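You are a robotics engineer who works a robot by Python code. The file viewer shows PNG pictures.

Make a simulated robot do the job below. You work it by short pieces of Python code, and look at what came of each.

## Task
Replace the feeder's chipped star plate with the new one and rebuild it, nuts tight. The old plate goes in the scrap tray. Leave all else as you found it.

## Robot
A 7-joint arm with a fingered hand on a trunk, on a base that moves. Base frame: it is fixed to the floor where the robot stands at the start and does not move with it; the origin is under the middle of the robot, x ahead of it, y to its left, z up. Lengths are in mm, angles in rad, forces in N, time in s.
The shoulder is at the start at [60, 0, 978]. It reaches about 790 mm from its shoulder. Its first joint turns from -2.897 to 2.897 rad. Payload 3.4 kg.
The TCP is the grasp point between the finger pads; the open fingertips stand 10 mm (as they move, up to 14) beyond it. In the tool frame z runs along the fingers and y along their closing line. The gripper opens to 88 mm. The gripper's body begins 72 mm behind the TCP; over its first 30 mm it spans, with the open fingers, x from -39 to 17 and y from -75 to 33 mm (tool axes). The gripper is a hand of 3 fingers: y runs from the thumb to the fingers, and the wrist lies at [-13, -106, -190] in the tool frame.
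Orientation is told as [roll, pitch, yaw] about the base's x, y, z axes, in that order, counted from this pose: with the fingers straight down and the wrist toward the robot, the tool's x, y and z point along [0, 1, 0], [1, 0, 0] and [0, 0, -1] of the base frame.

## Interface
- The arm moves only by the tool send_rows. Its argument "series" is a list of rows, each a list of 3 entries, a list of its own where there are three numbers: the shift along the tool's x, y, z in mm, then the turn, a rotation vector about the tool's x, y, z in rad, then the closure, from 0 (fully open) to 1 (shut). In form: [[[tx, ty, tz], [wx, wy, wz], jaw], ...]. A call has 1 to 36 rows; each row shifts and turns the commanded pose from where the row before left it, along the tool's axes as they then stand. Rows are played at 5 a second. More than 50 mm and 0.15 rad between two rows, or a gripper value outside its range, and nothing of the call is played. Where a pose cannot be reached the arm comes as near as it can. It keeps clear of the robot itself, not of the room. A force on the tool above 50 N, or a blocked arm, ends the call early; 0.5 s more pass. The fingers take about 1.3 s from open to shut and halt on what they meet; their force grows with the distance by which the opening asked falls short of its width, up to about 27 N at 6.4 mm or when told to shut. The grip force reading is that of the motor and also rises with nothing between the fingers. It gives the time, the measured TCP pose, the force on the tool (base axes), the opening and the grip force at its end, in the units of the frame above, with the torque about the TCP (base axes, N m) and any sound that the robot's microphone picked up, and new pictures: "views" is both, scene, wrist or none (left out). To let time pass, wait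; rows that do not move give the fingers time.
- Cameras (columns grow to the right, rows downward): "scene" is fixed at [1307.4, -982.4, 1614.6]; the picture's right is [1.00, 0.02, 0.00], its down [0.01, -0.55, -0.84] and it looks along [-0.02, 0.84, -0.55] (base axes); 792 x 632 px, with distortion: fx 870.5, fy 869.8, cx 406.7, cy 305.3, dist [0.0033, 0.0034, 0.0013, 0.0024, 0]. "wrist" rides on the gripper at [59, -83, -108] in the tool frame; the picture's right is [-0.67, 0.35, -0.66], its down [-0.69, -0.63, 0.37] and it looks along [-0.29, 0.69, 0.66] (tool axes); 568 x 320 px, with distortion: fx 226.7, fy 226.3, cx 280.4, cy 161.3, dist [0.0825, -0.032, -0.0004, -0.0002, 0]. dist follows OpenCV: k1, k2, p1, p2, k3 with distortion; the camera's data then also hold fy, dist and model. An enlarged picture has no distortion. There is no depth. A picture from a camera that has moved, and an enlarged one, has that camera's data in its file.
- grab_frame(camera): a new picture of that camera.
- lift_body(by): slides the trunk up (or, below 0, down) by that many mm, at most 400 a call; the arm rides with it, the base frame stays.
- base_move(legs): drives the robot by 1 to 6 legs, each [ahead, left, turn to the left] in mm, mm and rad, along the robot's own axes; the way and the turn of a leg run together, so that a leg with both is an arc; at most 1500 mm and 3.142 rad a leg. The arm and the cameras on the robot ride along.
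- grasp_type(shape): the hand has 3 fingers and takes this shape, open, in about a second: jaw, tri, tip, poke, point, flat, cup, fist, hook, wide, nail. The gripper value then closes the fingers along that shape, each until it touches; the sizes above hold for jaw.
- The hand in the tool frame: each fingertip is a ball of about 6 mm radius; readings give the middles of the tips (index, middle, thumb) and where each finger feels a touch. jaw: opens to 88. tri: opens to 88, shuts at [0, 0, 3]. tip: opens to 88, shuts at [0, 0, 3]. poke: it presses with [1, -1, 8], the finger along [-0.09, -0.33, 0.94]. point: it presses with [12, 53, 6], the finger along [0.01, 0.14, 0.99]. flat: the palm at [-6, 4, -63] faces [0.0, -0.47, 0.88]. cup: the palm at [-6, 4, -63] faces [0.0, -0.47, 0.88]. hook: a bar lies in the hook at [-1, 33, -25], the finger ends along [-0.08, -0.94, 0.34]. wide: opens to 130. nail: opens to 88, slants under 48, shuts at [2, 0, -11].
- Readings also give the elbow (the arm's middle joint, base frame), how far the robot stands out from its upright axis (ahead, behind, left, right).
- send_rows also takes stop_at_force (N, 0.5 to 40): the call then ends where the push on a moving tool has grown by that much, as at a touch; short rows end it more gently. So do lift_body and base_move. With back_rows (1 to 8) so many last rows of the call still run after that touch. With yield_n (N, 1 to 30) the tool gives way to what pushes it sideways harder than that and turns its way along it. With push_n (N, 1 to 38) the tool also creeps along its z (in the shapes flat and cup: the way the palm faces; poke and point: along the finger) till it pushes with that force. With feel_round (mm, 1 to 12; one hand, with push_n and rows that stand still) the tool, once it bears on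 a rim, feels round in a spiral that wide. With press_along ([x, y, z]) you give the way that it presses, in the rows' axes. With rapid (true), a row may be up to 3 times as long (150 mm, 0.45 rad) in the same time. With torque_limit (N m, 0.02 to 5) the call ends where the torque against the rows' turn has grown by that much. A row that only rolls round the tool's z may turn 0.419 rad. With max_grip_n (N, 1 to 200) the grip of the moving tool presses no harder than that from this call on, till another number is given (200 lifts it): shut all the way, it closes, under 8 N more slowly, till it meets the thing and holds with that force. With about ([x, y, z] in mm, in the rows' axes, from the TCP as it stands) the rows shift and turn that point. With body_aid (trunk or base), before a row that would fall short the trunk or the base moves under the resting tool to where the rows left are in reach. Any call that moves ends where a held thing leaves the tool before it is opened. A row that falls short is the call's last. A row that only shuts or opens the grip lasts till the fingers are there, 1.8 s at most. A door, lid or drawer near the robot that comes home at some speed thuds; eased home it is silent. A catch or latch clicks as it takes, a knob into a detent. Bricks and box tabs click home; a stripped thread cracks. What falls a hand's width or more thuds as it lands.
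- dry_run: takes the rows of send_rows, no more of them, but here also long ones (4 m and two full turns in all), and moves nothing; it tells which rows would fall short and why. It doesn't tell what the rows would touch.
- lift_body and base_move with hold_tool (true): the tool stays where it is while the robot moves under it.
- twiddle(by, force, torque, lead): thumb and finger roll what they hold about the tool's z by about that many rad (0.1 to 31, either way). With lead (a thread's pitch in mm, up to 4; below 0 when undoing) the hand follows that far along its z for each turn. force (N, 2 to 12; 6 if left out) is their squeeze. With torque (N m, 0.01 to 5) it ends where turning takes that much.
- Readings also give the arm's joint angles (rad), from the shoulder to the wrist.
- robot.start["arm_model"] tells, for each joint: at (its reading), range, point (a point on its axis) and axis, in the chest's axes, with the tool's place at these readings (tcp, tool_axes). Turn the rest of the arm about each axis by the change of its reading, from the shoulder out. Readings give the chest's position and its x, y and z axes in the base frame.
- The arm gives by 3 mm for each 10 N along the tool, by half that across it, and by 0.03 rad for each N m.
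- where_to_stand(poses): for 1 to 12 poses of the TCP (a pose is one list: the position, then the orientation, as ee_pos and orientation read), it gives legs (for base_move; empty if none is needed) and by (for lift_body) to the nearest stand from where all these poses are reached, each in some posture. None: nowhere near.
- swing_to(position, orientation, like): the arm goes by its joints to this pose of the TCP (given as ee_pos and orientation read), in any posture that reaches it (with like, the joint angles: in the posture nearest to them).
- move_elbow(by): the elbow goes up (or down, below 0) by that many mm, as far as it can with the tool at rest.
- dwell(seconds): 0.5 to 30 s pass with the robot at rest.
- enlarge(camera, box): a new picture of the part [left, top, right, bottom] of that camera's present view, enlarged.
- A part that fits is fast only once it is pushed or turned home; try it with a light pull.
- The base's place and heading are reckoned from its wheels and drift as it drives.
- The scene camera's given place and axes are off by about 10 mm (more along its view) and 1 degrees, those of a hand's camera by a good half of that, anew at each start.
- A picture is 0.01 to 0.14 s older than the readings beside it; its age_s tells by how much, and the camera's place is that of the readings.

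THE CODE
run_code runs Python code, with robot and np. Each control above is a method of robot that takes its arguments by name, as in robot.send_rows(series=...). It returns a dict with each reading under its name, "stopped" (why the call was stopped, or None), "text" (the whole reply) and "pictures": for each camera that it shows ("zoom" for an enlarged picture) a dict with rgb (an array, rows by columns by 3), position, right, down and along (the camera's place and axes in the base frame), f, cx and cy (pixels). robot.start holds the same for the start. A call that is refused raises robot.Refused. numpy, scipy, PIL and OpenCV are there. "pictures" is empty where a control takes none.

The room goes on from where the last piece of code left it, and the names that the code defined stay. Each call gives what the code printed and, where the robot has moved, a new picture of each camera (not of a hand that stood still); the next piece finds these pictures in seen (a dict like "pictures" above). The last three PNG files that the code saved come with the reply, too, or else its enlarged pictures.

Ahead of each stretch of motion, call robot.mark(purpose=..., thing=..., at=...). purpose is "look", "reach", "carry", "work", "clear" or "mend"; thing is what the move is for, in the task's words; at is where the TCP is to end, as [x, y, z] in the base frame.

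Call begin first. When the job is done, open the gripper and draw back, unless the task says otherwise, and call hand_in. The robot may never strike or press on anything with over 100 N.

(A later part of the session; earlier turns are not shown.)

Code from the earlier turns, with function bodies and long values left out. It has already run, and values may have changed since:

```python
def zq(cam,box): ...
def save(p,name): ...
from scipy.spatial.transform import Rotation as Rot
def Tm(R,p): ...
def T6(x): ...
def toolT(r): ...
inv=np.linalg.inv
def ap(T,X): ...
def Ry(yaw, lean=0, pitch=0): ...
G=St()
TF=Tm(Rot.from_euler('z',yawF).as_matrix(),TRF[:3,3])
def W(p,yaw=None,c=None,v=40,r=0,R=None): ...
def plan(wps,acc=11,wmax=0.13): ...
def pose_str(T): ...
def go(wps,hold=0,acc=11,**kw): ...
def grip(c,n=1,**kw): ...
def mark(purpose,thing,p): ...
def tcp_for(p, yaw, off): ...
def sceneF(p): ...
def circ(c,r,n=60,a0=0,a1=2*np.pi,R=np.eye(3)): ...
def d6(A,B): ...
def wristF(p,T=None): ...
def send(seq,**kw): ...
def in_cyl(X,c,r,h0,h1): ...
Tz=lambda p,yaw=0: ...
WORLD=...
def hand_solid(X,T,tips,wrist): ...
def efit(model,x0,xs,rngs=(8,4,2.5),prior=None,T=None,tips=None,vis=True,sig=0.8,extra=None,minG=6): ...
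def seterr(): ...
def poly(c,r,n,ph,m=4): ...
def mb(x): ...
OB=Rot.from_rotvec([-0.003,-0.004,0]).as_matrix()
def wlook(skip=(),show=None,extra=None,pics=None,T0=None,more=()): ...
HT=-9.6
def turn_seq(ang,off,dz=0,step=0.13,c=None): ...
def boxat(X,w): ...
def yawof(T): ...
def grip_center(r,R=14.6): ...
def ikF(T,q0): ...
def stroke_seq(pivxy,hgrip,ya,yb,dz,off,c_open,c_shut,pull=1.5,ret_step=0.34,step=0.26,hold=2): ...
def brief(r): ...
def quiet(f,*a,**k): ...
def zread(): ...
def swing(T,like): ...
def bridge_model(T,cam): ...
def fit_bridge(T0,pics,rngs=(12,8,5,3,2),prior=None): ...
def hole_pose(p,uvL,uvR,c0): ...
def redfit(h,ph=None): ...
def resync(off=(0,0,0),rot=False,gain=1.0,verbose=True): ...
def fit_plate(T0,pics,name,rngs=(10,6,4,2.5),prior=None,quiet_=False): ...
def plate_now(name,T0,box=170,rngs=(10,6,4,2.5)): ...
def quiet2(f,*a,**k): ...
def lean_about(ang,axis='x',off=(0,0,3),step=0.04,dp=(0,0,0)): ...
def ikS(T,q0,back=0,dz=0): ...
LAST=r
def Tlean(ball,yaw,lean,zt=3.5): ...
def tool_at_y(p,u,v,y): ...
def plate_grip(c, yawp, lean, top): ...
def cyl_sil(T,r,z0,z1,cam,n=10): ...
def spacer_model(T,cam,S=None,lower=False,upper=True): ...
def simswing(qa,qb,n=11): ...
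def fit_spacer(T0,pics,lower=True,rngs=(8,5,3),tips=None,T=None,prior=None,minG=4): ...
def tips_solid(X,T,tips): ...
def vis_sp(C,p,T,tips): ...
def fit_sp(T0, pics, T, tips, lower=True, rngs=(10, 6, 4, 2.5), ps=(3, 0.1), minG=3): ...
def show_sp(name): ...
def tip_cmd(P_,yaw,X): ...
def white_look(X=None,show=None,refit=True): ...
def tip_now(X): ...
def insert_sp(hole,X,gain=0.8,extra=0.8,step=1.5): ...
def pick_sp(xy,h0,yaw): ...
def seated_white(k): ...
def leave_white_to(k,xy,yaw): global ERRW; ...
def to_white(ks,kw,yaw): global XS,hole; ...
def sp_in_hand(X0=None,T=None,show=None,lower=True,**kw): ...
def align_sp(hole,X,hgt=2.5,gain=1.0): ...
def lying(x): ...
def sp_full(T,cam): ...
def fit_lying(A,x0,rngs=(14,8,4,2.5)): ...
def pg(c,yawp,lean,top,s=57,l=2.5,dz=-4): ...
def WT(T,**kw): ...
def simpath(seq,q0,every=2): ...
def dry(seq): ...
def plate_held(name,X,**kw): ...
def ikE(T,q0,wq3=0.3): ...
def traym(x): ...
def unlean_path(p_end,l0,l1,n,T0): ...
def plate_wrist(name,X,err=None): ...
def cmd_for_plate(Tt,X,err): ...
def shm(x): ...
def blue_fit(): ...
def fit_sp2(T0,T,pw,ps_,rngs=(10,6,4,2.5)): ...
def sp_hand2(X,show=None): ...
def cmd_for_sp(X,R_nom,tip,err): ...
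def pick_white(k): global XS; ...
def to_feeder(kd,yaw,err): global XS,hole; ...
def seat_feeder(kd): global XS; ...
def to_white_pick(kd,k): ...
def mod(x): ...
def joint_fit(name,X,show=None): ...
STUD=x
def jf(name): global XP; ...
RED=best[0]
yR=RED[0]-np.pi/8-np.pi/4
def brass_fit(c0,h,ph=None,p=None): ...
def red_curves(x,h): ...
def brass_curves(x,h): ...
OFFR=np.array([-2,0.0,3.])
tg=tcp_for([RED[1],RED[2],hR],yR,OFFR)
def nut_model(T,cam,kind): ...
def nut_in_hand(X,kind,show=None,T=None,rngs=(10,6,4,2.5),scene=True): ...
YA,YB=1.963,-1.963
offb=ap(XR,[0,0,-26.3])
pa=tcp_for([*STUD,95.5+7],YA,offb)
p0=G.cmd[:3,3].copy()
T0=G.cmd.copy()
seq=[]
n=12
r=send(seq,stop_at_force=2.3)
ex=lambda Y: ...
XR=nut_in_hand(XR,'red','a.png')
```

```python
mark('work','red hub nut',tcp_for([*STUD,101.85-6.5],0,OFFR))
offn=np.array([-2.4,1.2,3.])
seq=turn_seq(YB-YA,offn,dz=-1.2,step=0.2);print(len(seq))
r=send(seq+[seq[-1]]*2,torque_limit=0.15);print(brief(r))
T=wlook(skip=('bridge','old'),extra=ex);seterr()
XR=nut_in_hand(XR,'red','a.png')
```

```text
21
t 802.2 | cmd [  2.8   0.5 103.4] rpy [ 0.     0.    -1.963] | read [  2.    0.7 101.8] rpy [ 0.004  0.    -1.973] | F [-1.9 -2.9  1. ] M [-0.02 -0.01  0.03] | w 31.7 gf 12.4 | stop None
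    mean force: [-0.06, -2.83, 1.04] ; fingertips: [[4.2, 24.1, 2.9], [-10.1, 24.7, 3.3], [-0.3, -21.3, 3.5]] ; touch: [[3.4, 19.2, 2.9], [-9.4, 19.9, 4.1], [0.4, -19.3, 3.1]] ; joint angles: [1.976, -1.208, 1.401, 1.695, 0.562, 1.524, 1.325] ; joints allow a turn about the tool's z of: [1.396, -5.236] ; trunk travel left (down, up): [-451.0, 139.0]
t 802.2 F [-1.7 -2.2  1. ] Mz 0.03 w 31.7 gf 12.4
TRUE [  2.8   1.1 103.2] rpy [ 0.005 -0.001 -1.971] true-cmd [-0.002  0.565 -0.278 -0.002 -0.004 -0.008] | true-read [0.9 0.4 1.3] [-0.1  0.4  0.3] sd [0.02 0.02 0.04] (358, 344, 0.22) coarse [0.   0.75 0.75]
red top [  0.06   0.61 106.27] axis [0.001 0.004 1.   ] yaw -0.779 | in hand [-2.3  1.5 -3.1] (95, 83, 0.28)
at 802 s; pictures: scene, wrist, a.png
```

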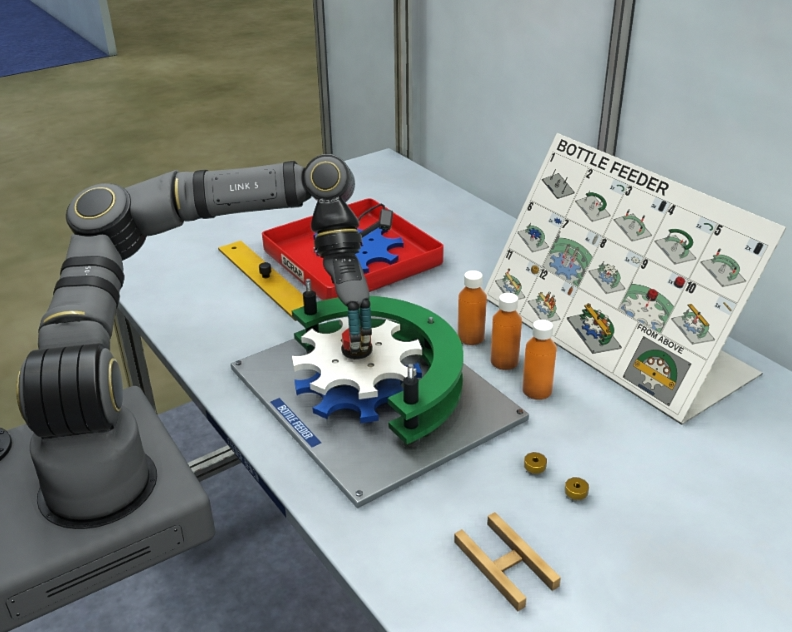

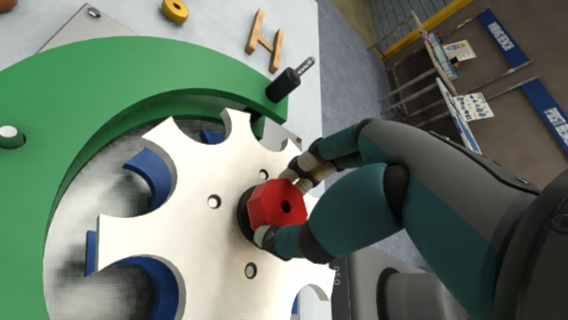

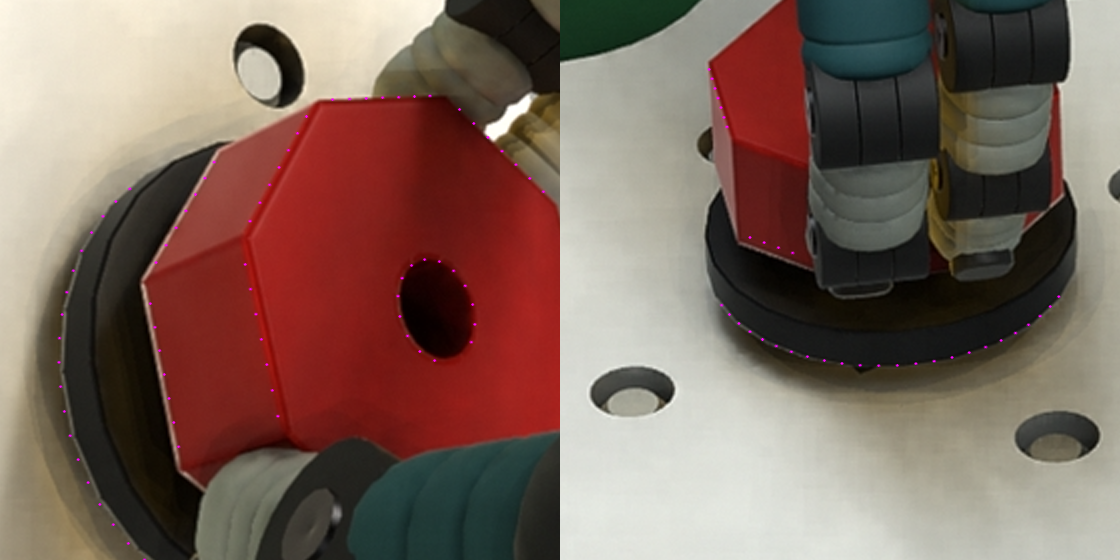

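```python
import inspect
print(redfit(106.0))
p=zq('scene',boxat([0,0,90],200)); save(p['rgb'],'a.png')
s=robot.grab_frame(camera='scene')['pictures']['scene']; save(s['rgb'],'b.png')
w=robot.grab_frame(camera='wrist')['pictures']['wrist']; save(w['rgb'],'c.png')
print(OFFR,YA,YB,STUD)
```

```text
(array([106.581,   0.004,  -0.11 ,   0.069]), (34, 23, 0.41))
[-2.  0.  3.] 1.963 -1.963 [0.105 0.413]
at 802 s; pictures: a.png, b.png, c.png
```

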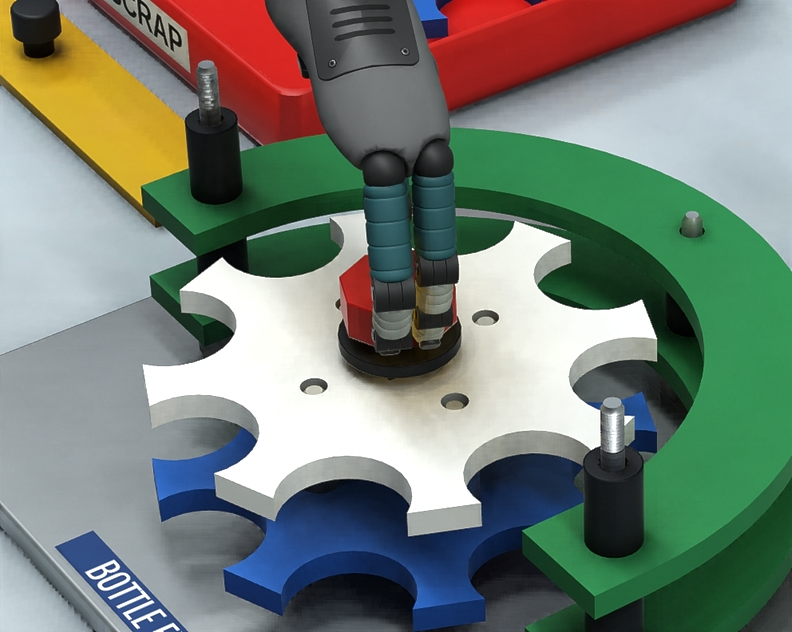

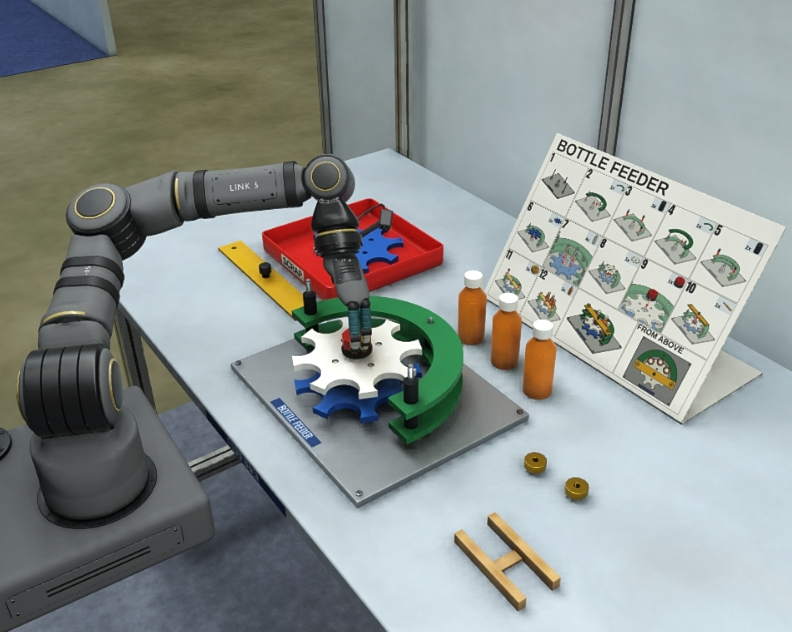

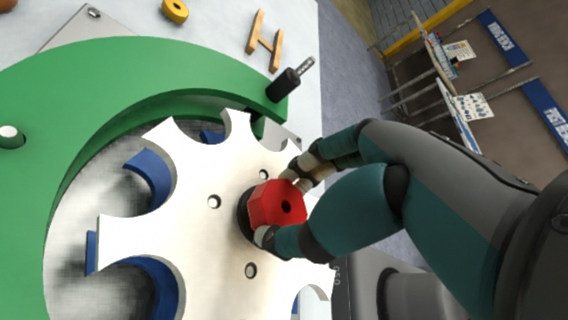

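```python
for w in G.wl[-4:]:
    print(pose_str(w['cmd']),d6(w['true'],w['cmd']).round(3),np.round(w['q'],2),w['F'])
for l in G.log[-5:]:
    print(pose_str(l[0]),'|',pose_str(l[1]),np.round(l[2],2),l[4])
offn=np.array([-2.4,1.2,3])
print(ap(G.cmd,offn))
```

```text
[ 174.7 -283.5   36.7] rpy [ 0.     0.    -0.484] [-3.441  3.19   0.207 -0.002 -0.007 -0.004] [ 0.54  0.92 -0.02  0.92  0.13  0.66 -0.18] [0.4, 0.1, 0.5]
[ -0.8  -1.4 126.1] rpy [0.    0.    1.963] [ 0.09  -0.244 -1.007  0.003 -0.004 -0.002] [ 0.81  0.52  0.72  1.43  0.21  1.66 -2.13] [-0.2, 0.3, -0.3]
[ -1.6  -1.7 104.6] rpy [0.    0.    1.963] [-0.082  0.132 -0.448  0.003 -0.004 -0.002] [ 0.82  0.54  0.71  1.48  0.2   1.6  -2.15] [1.8, 0.0, 0.9]
[  2.8   0.5 103.4] rpy [ 0.     0.    -1.963] [-0.002  0.565 -0.278 -0.002 -0.004 -0.008] [ 1.98 -1.21  1.4   1.7   0.56  1.52  1.32] [0.2, -3.5, 1.0]
[ 174.6 -283.2   13. ] rpy [ 0.     0.    -0.484] | [ 174.4 -283.1   12.6] rpy [ 0.003 -0.002 -0.488] [ 0.54  0.95 -0.01  0.95  0.13  0.6  -0.18] None
[ 174.6 -283.2   13. ] rpy [ 0.     0.    -0.484] | [ 174.5 -283.2   12.8] rpy [ 0.003 -0.002 -0.488] [ 0.54  0.95 -0.01  0.95  0.13  0.6  -0.18] None
[ -0.8  -1.4 126.1] rpy [0.    0.    1.963] | [ -1.2   0.4 125. ] rpy [-0.002 -0.001  1.959] [ 0.81  0.52  0.72  1.43  0.21  1.66 -2.13] None
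[ -1.6  -1.7 104.6] rpy [0.    0.    1.963] | [ -1.2  -1.5 104.6] rpy [-0.002 -0.001  1.959] [ 0.82  0.54  0.71  1.48  0.2   1.6  -2.15] stopped in row 12: the force on the tool changed by as much as was asked; the commanded pose now lies on the row's line, as far along as the tool got
[  2.8   0.5 103.4] rpy [ 0.     0.    -1.963] | [  2.    0.7 101.8] rpy [ 0.004  0.    -1.973] [ 1.98 -1.21  1.4   1.7   0.56  1.52  1.32] None
[  0.147   0.352 100.449]
at 802 s; pictures: none, as the robot has not moved
```

```python
offn=np.array([-2.4,1.2,3.])
piv=np.array([0.1,0.1])
seq=stroke_seq(piv,100.3,YA,YB,-1.3,offn,0.44,0.72,pull=0,ret_step=0.34,step=0.24)
print(len(seq)); dry(seq)
mark('work','red hub nut',seq[-1][0][:3,3])
r=send(seq,torque_limit=0.2,max_grip_n=12)
print(redfit(105.5))
```

```text
33
every row is in reach
fingertips at the last pose, as now bent (base frame): [[1210.0, -34.0, 929.0], [1197.0, -37.0, 929.0], [1195.0, 10.0, 929.0]]
t 811.1 | cmd [  2.8   0.3 102. ] rpy [ 0.     0.    -1.963] | read [  1.7   0.8 100.5] rpy [ 0.002 -0.001 -1.965] | F [-5.5 -2.2  0.9] M [0.01 0.04 0.03] | w 31.4 gf 11.9 | stop None
    fingertips: [[4.1, 22.6, 3.7], [-9.9, 23.8, 3.5], [0.5, -23.4, 3.2]] ; touch: [[4.2, 18.7, 3.2], [-8.7, 19.9, 3.5], [1.3, -18.6, 3.6]] ; joint angles: [1.963, -1.161, 1.438, 1.703, 0.515, 1.492, 1.356] ; joints allow a turn about the tool's z of: [1.396, -5.236] ; trunk travel left (down, up): [-451.0, 139.0]
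(array([105.313,   0.017,  -0.019,   0.012]), (45, 35, 0.31))
at 811 s; pictures: scene, wrist, 1214_zoom.png
```

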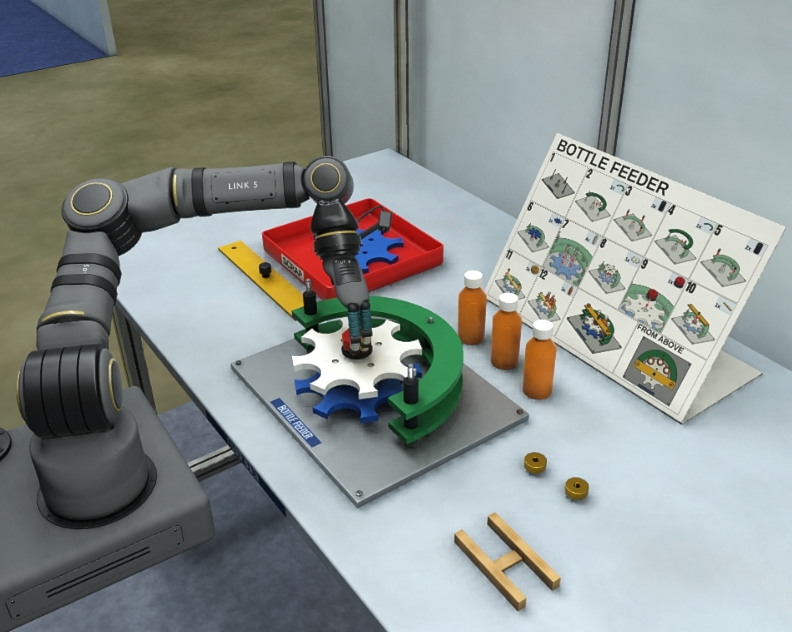

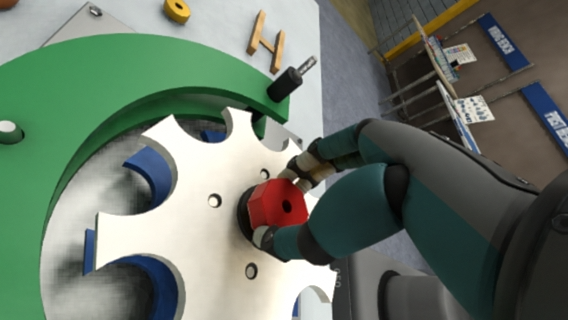

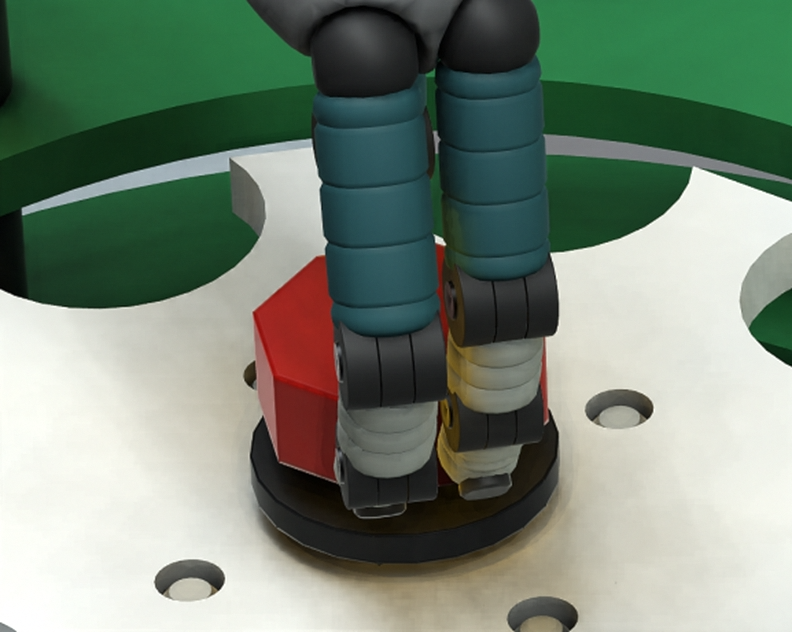

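```python
offn=np.array([-2.0,0.3,3.])
top=105.3
for k in range(3):
    seq=stroke_seq(piv,top-6.0,YA,YB,-0.85,offn,0.44,0.72,pull=0,ret_step=0.34,step=0.26)
    mark('work','red hub nut',seq[-1][0][:3,3])
    r=send(seq,torque_limit=0.2,max_grip_n=12)
    f=redfit(top-0.78);print(f)
    if r['stopped'] or abs(f[0][0]-(top-0.78))>0.6 or np.hypot(*r['ft_force'][:2])>10: break
    top-=0.78
print(top)
```

```text
t 820.6 | cmd [  2.1  -0.4 101.4] rpy [ 0.     0.    -1.963] | read [ 1.   1.4 97.8] rpy [ 0.008  0.002 -1.962] | F [-2.   0.1  0. ] M [-0.03  0.02  0.02] | w 33.6 gf 11.9 | stop None
    fingertips: [[5.5, 23.4, 2.8], [-8.0, 23.6, 2.5], [0.8, -23.4, 2.1]] ; touch: [[4.8, 20.2, 2.4], [-9.5, 20.1, 2.6], [1.9, -18.3, 2.2]] ; joint angles: [1.95, -1.11, 1.475, 1.714, 0.469, 1.463, 1.396] ; joints allow a turn about the tool's z of: [1.396, -5.236] ; trunk travel left (down, up): [-452.0, 138.0]
(array([104.311,   0.021,  -0.031,   0.014]), (31, 22, 0.44))
t 829.2 | cmd [  2.1  -0.4 100.7] rpy [ 0.     0.    -1.963] | read [ 1.1  2.5 97.4] rpy [ 0.003  0.003 -1.966] | F [-4.3  1.1  0.7] M [-0.01  0.02  0.03] | w 34.1 gf 12.5 | stop None
    fingertips: [[3.7, 23.8, 2.6], [-10.3, 23.5, 2.1], [-0.9, -21.9, 1.8]] ; touch: [[4.6, 20.7, 3.2], [-6.8, 21.0, 3.1], [-0.3, -18.0, 2.1]] ; joint angles: [1.95, -1.058, 1.515, 1.709, 0.417, 1.449, 1.44] ; joints allow a turn about the tool's z of: [1.396, -5.236] ; trunk travel left (down, up): [-452.0, 138.0]
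(array([103.748,   0.089,  -0.032,   0.019]), (37, 26, 0.37))
t 838.6 | cmd [ 2.1 -0.4 99.9] rpy [ 0.     0.    -1.963] | read [-0.8 -0.1 95.7] rpy [ 0.002  0.003 -1.963] | F [-5.1  0.3  1.6] M [-0.02  0.04  0.01] | w 32.4 gf 12.1 | stop None
    fingertips: [[5.3, 22.2, 3.0], [-10.0, 23.2, 3.0], [1.2, -23.4, 3.0]] ; touch: [[5.1, 20.0, 3.3], [-7.3, 20.7, 3.5], [1.4, -18.5, 2.7]] ; joint angles: [1.944, -0.986, 1.567, 1.717, 0.347, 1.417, 1.497] ; joints allow a turn about the tool's z of: [1.396, -5.236] ; trunk travel left (down, up): [-452.0, 138.0]
(array([102.989,   0.099,  -0.059,   0.035]), (25, 20, 0.1))
102.96
at 839 s; pictures: scene, wrist, 1217_zoom.png, 1219_zoom.png, 1221_zoom.png
```

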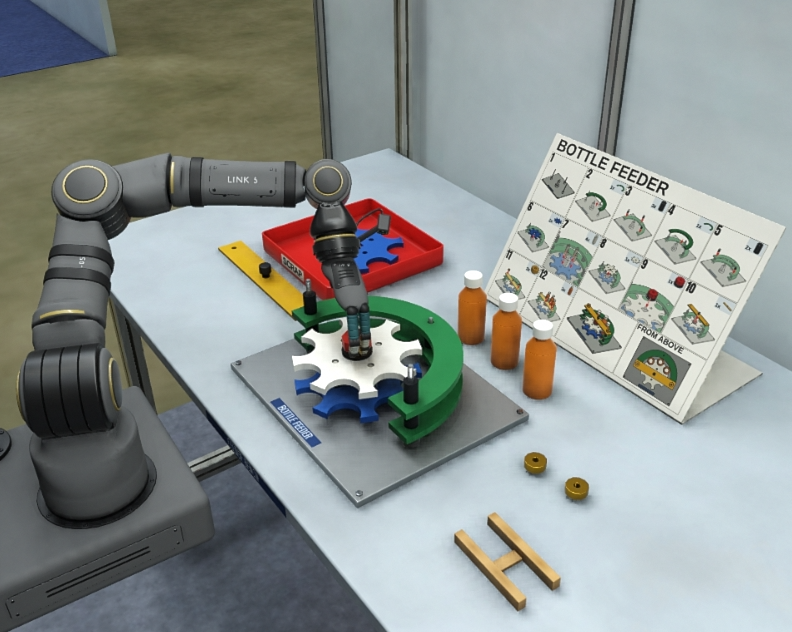

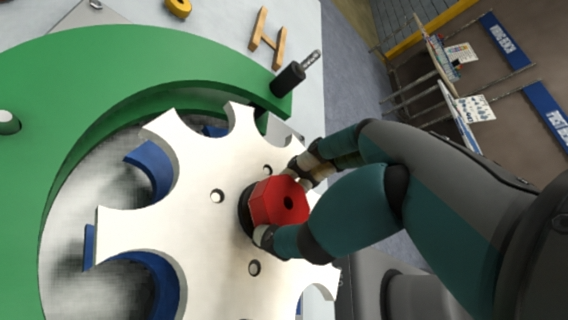

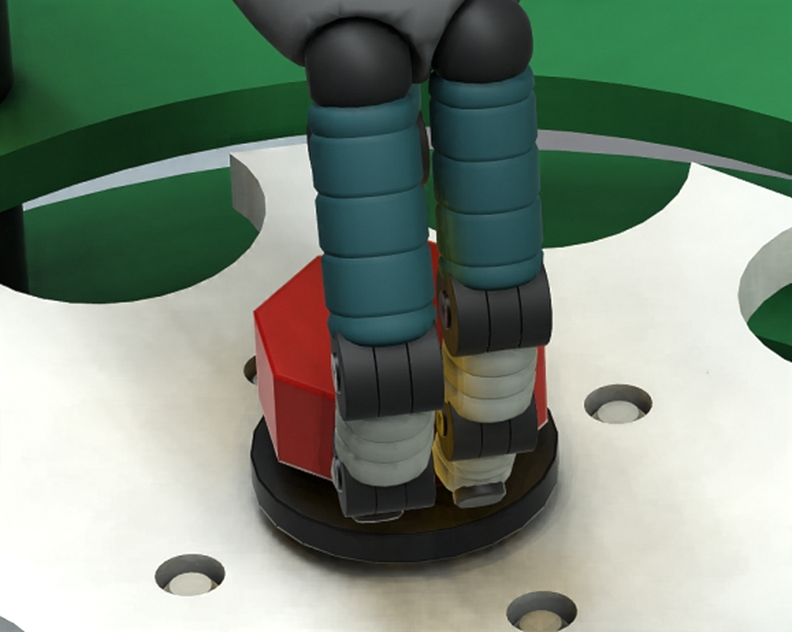

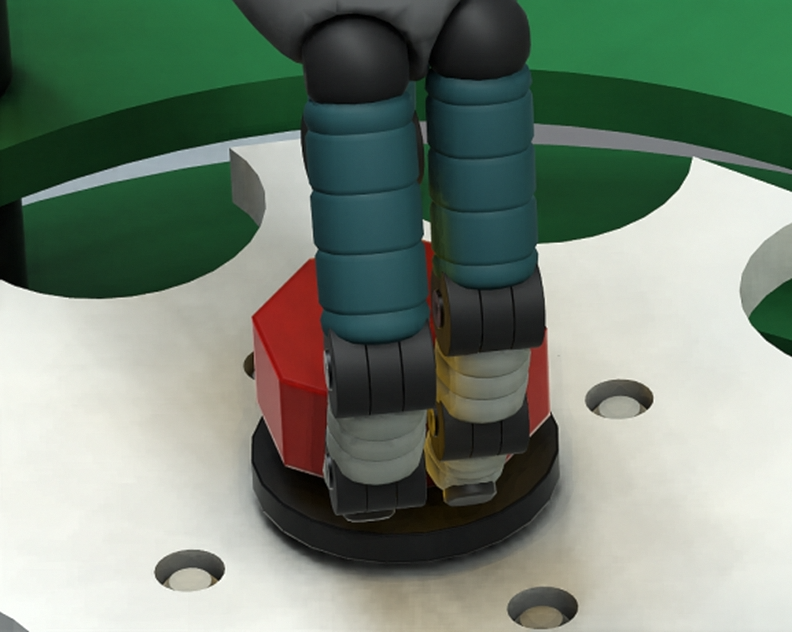

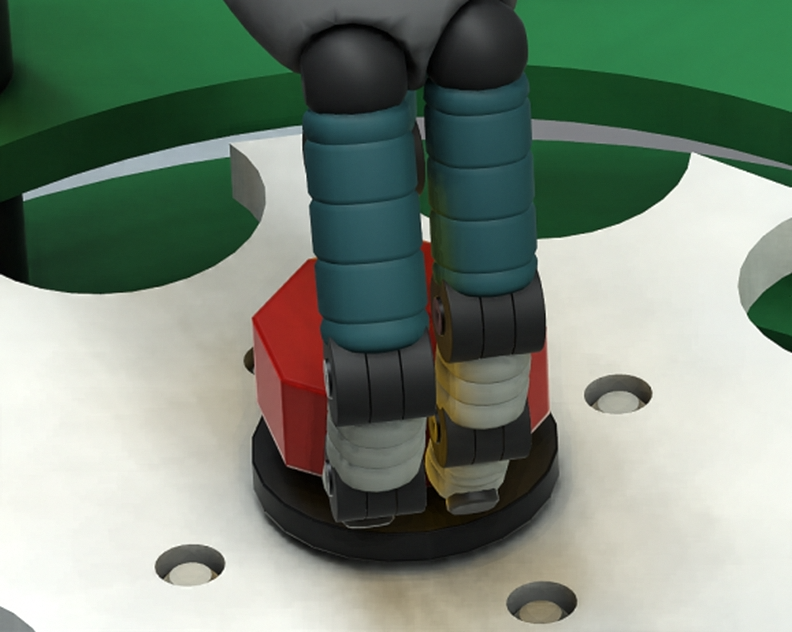

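```python
exr=lambda Xs:(np.hypot(Xs[...,0],Xs[...,1])<23)&(Xs[...,2]<103.5)&(Xs[...,2]>75)
Tsave=G.cmd.copy()
resync(gain=1.0,rot=False)
G.err=np.array([0,0.5,0.5])
wlook(skip=('bridge','old'),extra=exr)
print(pose_str(Tsave),pose_str(G.cmd))
print(ap(inv(G.true),np.array([*STUD,96.])))
```

```text
resync [-0.3  1.  -4.5] rot [ 0.002 -0.003 -0.   ]
TRUE [ 0.9  2.  96. ] rpy [ 0.004  0.    -1.961] true-cmd [-0.899  1.366  0.651 -0.001 -0.004  0.002] | true-read [1.7 2.1 0.3] [-2.   0.5  0.1] sd [0.02 0.02 0.04] (322, 306, 0.21) coarse [-0.75  0.75 -0.75]
[ 2.1 -0.4 99.9] rpy [ 0.     0.    -1.963] [ 1.8  0.6 95.4] rpy [ 0.     0.    -1.963]
[-0.095  1.759  0.02 ]
at 839 s; pictures: 1225_zoom.png, 1226_zoom.png, 1227_zoom.png
```

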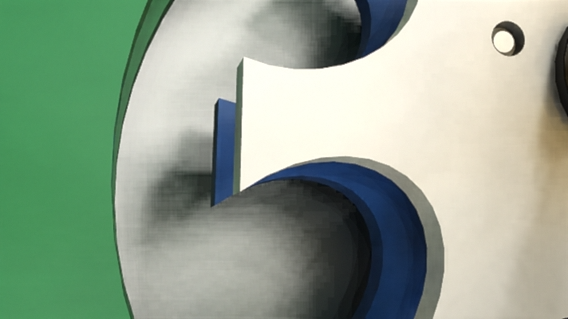

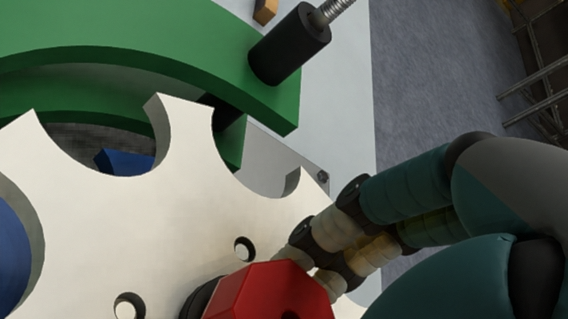

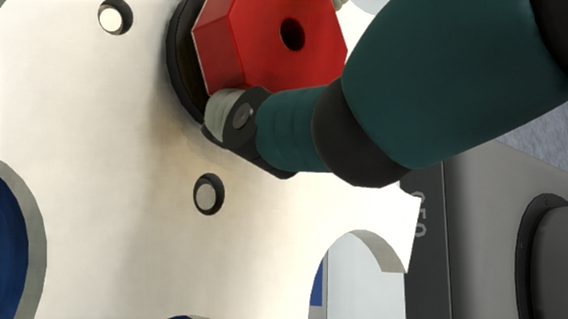

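```python
G.cmd[:3,3]=[1.7,1.35,95.8]
offn=np.array([-2.0,0.8,3.])
seq=stroke_seq(piv,top-6.0,YA,YB,-0.8,offn,0.44,0.72,pull=0,ret_step=0.34,step=0.24)
mark('work','red hub nut',seq[-1][0][:3,3])
r=send(seq,torque_limit=0.2,max_grip_n=12)
f=redfit(top-0.78);print(f)
G.err=np.array([0,0.5,0.]);wlook(skip=('bridge','old'),extra=exr);print(ap(inv(G.true),np.array([*STUD,96.])))
```

```text
t 848.2 | cmd [ 2.3  0.1 99.2] rpy [ 0.     0.    -1.963] | read [ 1.8  0.1 98.1] rpy [ 0.003  0.001 -1.968] | F [-6.3  2.9  1. ] M [-0.03  0.02  0.02] | w 34.2 gf 11.8 | stop None
    fingertips: [[4.2, 23.5, 3.1], [-10.0, 23.9, 3.6], [-0.9, -23.5, 1.9]] ; touch: [[3.7, 20.4, 3.3], [-7.8, 20.4, 2.6], [-0.1, -19.4, 1.4]] ; joint angles: [1.951, -0.899, 1.632, 1.707, 0.257, 1.403, 1.571] ; joints allow a turn about the tool's z of: [1.396, -5.236] ; trunk travel left (down, up): [-452.0, 138.0]
(array([102.246,   0.148,  -0.04 ,   0.019]), (36, 26, 0.26))
TRUE [ 2.1  1.6 98.4] rpy [ 0.005 -0.001 -1.965] true-cmd [-0.15   1.553 -0.807 -0.003 -0.004 -0.002] | true-read [0.3 1.5 0.2] [-0.7  0.2 -0.3] sd [0.02 0.02 0.04] (333, 316, 0.21) coarse [ 0.    0.75 -0.75]
[-1.39   1.888  2.348]
at 848 s; pictures: scene, wrist, 1231_zoom.png, 1232_zoom.png, 1233_zoom.png
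```

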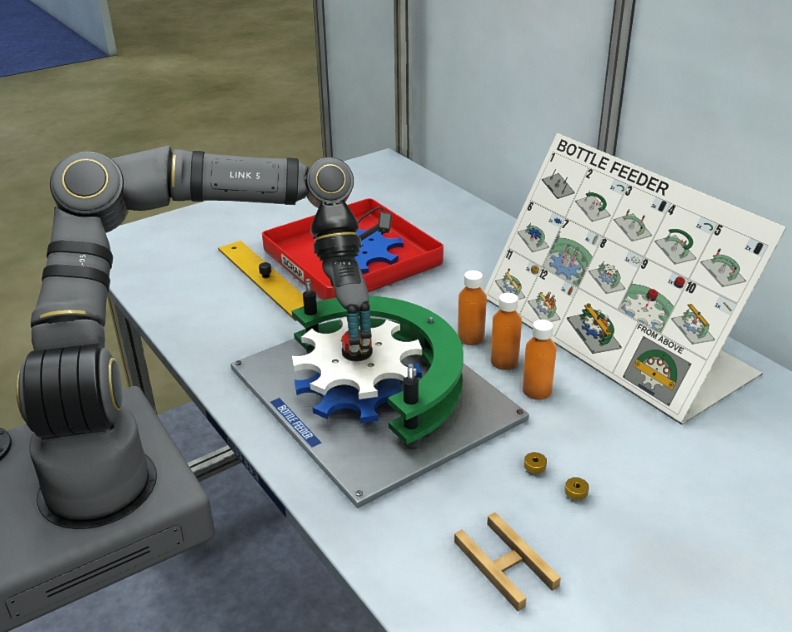

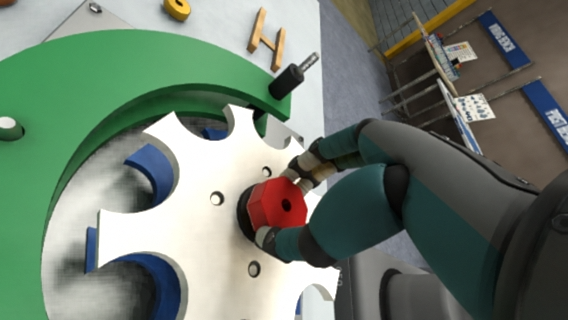

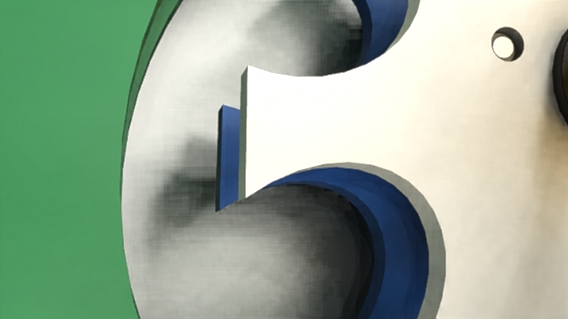

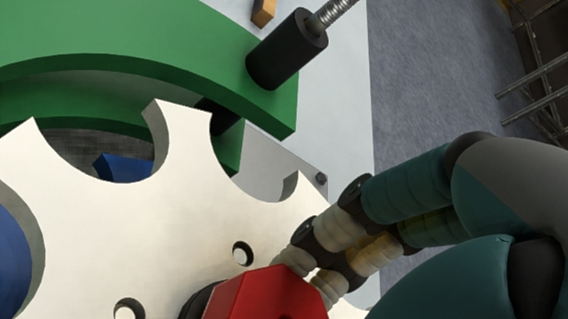

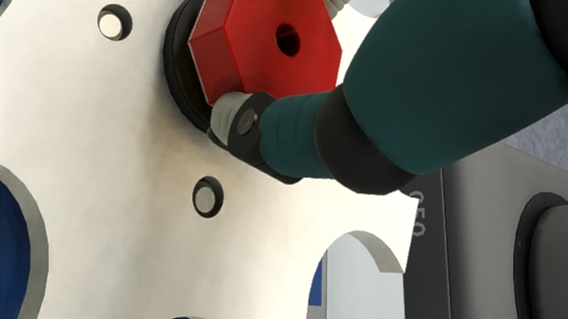

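```python
offn=np.array([-2.6,0.8,3.])
ya=1.963+0.148-np.pi/4
seq=stroke_seq(piv,96.0,ya,ya-0.01,0,offn,0.44,0.80,pull=0,ret_step=0.34,step=0.24)
k=[i for i,(T,c) in enumerate(seq) if c>0.5][0]
seq=seq[:k+1]
mark('work','red hub nut',seq[-1][0][:3,3])
r=send(seq,max_grip_n=200)
s2=turn_seq(-3.3,offn,dz=-0.6,step=0.11)
print(len(s2))
mark('work','red hub nut',s2[-1][0][:3,3])
r=send(s2,torque_limit=0.2)
f=redfit(101.9);print(f)
```

```text
t 852.1 | cmd [-2.6 -0.  99. ] rpy [0.    0.    1.326] | read [ 0.4 -4.1 98.4] rpy [-0.007  0.012  2.76 ] | F [-0.5  0.6  0.5] M [-0.02 -0.02  0.02] | w 48.4 gf 0.0 | stop None
    fingertips: [[4.8, 29.6, 3.5], [-9.5, 30.8, 3.4], [-0.4, -32.6, 2.0]] ; joint angles: [2.716, -0.763, 2.227, 1.279, 0.515, 2.004, 3.005] ; out of reach, approached as far as the arm can: row 7 (row 7: joint 6, 7 at its end (1 is at the shoulder); short by 2.0 mm and 0.262 rad) ; joints allow a turn about the tool's z of: [0.0, -6.283] ; trunk travel left (down, up): [-452.0, 138.0]
31
t 853.1 | cmd [ 2.8 -0.2 98.4] rpy [ 0.     0.    -1.974] | read [-0.5 -5.3 98.1] rpy [-0.004  0.011  2.716] | F [1.9 0.3 1.3] M [-0.    0.08  0.03] | w 32.4 gf 26.6 | stop None
    fingertips: [[4.6, 21.6, 3.5], [-10.3, 24.0, 2.2], [-1.1, -23.4, 1.6]] ; touch: [[4.7, 19.9, 3.6], [-10.3, 21.2, 2.8], [0.3, -20.3, 1.6]] ; joint angles: [2.69, -0.778, 2.164, 1.297, 0.562, 2.014, 3.014] ; out of reach, approached as far as the arm can: row 2 (row 2: joint 6, 7 at its end (1 is at the shoulder); short by 1.0 mm and 0.087 rad) ; joints allow a turn about the tool's z of: [0.0, -6.283] ; trunk travel left (down, up): [-452.0, 138.0]
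(array([102.078,   0.094,  -0.14 ,   0.052]), (78, 66, 0.56))
at 853 s; pictures: scene, wrist, 1237_zoom.png
```

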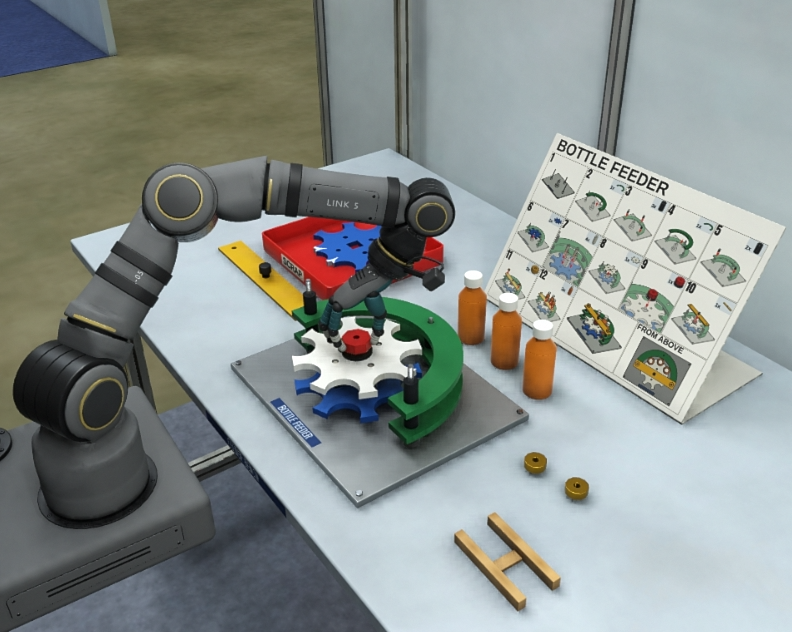

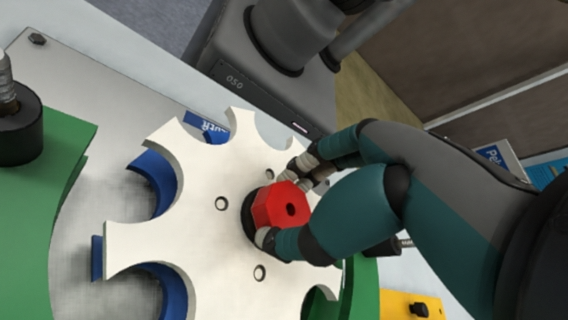

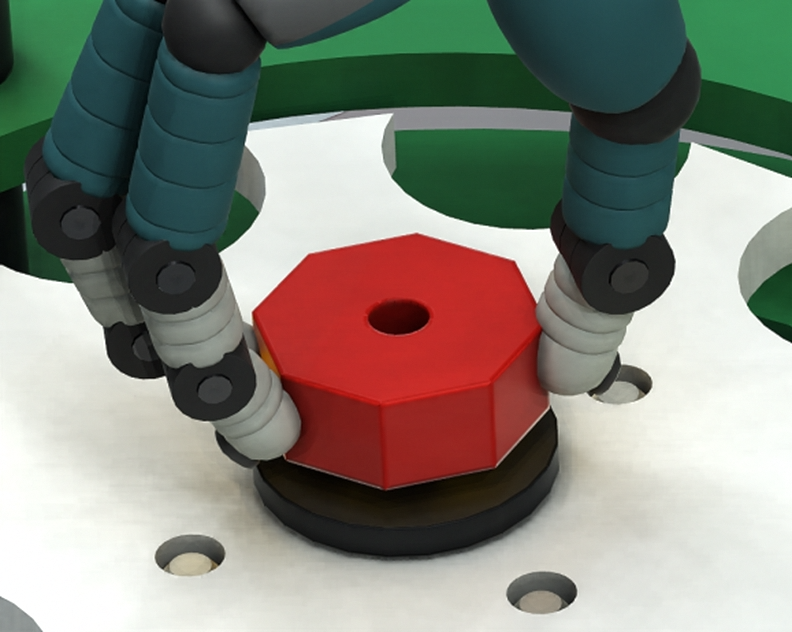

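```python
resync(gain=1.0,rot=True)
print(pose_str(G.cmd))
G.err=np.array([0,0.,0.]);wlook(skip=('bridge','old'),extra=exr);print(ap(inv(G.true),np.array([*STUD,96.])))
print(Rot.from_matrix(OB).as_rotvec())
print(robot.dry_run(series=[[[0,0,0],[0,0,0],0.8]])['text'])
print(LAST['text'])
```

```text
resync [-3.5 -5.1 -0.7] rot [ 0.009 -0.01  -1.593]
[-0.7 -5.3 97.7] rpy [-0.004  0.011  2.716]
TRUE [-0.9 -5.  97.5] rpy [-0.004  0.014  2.717] true-cmd [-0.223  0.275 -0.159 -0.001 -0.002  0.001] | true-read [-0.4  0.3 -0.6] [-0.6  0.1 -0.5] sd [0.02 0.02 0.04] (235, 218, 0.21) coarse [0. 0. 0.]
[-5.371  1.294  1.55 ]
[-0.003 -0.004  0.   ]
every row is in reach
fingertips at the last pose, as now bent (base frame): [[1179.0, -29.0, 925.0], [1174.0, -14.0, 925.0], [1222.0, -13.0, 926.0]]
time: 853.1
ee_pos: [1202.3, -18.8, 929.3]
orientation: [-0.004, 0.011, -2.927]
ft_force: [1.3, 1.4, 1.3]
moment: [-0.05, 0.06, 0.03]
gripper_width: 32.4
gripper_force: 26.6
shape: jaw
fingertips: [[4.6, 21.6, 3.5], [-10.3, 24.0, 2.2], [-1.1, -23.4, 1.6]]
touch: [[4.7, 19.9, 3.6], [-10.3, 21.2, 2.8], [0.3, -20.3, 1.6]]
joint angles: [2.69, -0.778, 2.164, 1.297, 0.562, 2.014, 3.014]
elbow: [992.7, -38.1, 1154.5]
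out of reach, approached as far as the arm can: row 2 (row 2: joint 6, 7 at its end (1 is at the shoulder); short by 1.0 mm and 0.087 rad)
joints allow a turn about the tool's z of: [0.0, -6.283]
trunk travel left (down, up): [-452.0, 138.0]
robot x, y, heading: [817.4, -224.3, 0.597]
stands out: [592.0, 277.0, 275.0, 279.0]
chest position: [820.0, -224.1, 978.1]
chest axes: [[0.8288, 0.5595, -0.0002], [-0.5595, 0.8288, -0.0006], [-0.0002, 0.0006, 1.0]]
at 853 s; pictures: scene, wrist, 1241_zoom.png, 1242_zoom.png, 1243_zoom.png
```

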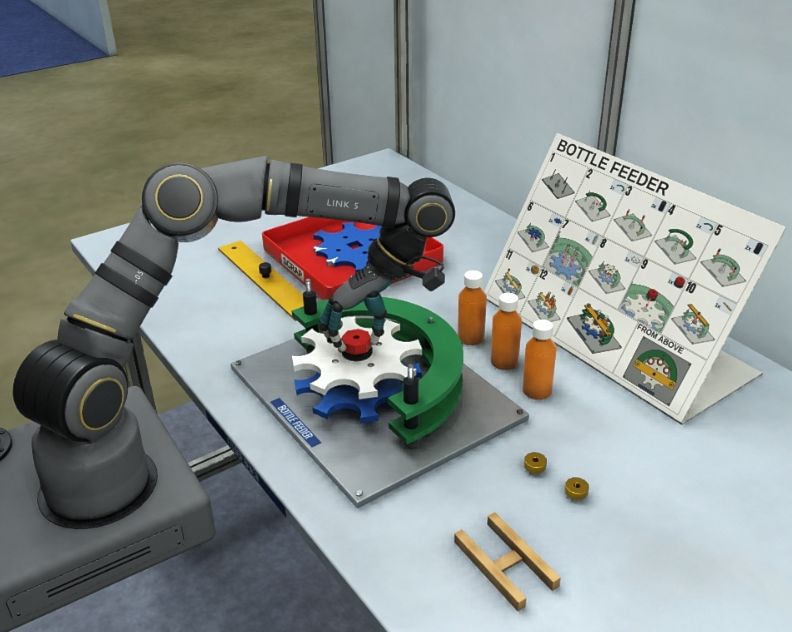

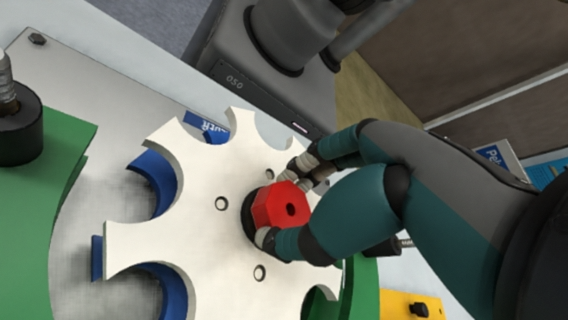

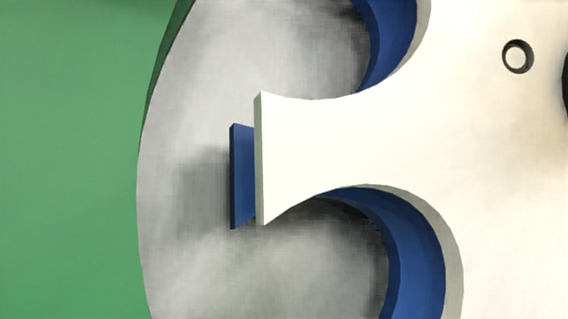

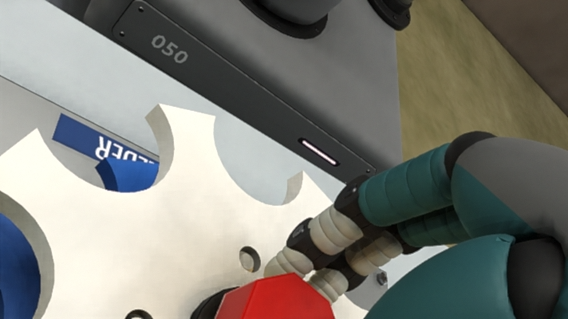

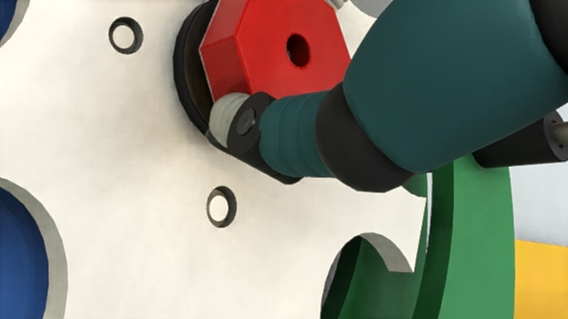

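```python
def regrip_seq(pivxy,hgrip,y_now,ya,off,c_open,c_shut,ret_step=0.34):
    """open, swing from y_now (unwrapped) to ya about the nut's axis, shut"""
    d=(yawof(G.cmd)-y_now+np.pi)%(2*np.pi)-np.pi;assert abs(d)<0.3;y=y_now+d
    seq=[(G.cmd.copy(),c_open)];pc=ap(G.cmd,off);pa=np.array([*pivxy,hgrip])
    n=int(np.ceil(abs(ya-y)/ret_step))+1;w=np.ones(n);w[0]=w[-1]=.5
    for f in np.cumsum(w)/w.sum():
        yy=y+(ya-y)*f;g=min(1,f*2.5);seq.append((Tm(Ry(yy),tcp_for(pc+(pa-pc)*g,yy,off)),c_open))
    if c_shut is not None: seq.append((seq[-1][0].copy(),c_shut))
    return seq
ya=1.963+0.094-2*np.pi/4
seq=regrip_seq([0.1,0.1],96.0,-3.567,ya,offn,0.44,0.80,ret_step=0.3)
dry(seq)
mark('mend','red hub nut',seq[-1][0][:3,3])
r=send(seq,max_grip_n=200)
G.err=np.array([0,0.,0.]);wlook(skip=('bridge','old'),extra=exr);print(ap(inv(G.true),np.array([*STUD,96.])))
print(redfit(102.1))
```

```text
every row is in reach
fingertips at the last pose, as now bent (base frame): [[1200.0, 8.0, 926.0], [1214.0, 4.0, 926.0], [1186.0, -35.0, 927.0]]
t 858.8 | cmd [-1.8  2.  99. ] rpy [0.    0.    0.486] | read [-5.4  5.4 99.5] rpy [ 0.    -0.003  0.489] | F [1.3 4.5 0.3] M [-0.   -0.04  0.08] | w 28.9 gf 26.9 | stop None
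    fingertips: [[4.6, 21.6, 3.5], [-8.9, 23.9, 4.0], [-0.4, -19.6, 2.6]] ; touch: [[3.3, 19.9, 3.2], [-9.3, 21.2, 4.5], [0.2, -17.4, 3.1]] ; joint angles: [1.714, 1.105, 1.894, 2.168, -1.005, 0.901, -0.01] ; joints allow a turn about the tool's z of: [4.014, -2.793] ; trunk travel left (down, up): [-452.0, 138.0]
TRUE [-5.6  3.8 97.7] rpy [-0.002 -0.009  0.489] true-cmd [-3.774  1.742 -1.263  0.002 -0.009  0.003] | true-read [-0.2 -1.6 -1.8] [-1.8  0.3  0. ] sd [0.02 0.03 0.04] (304, 293, 0.2) coarse [-2.25  0.    0.  ]
[-5.635  3.442  1.781]
(array([102.071,   0.042,   0.021,  -0.02 ]), (61, 43, 0.62))
at 859 s; pictures: scene, wrist, 1250_zoom.png, 1251_zoom.png, 1252_zoom.png
```

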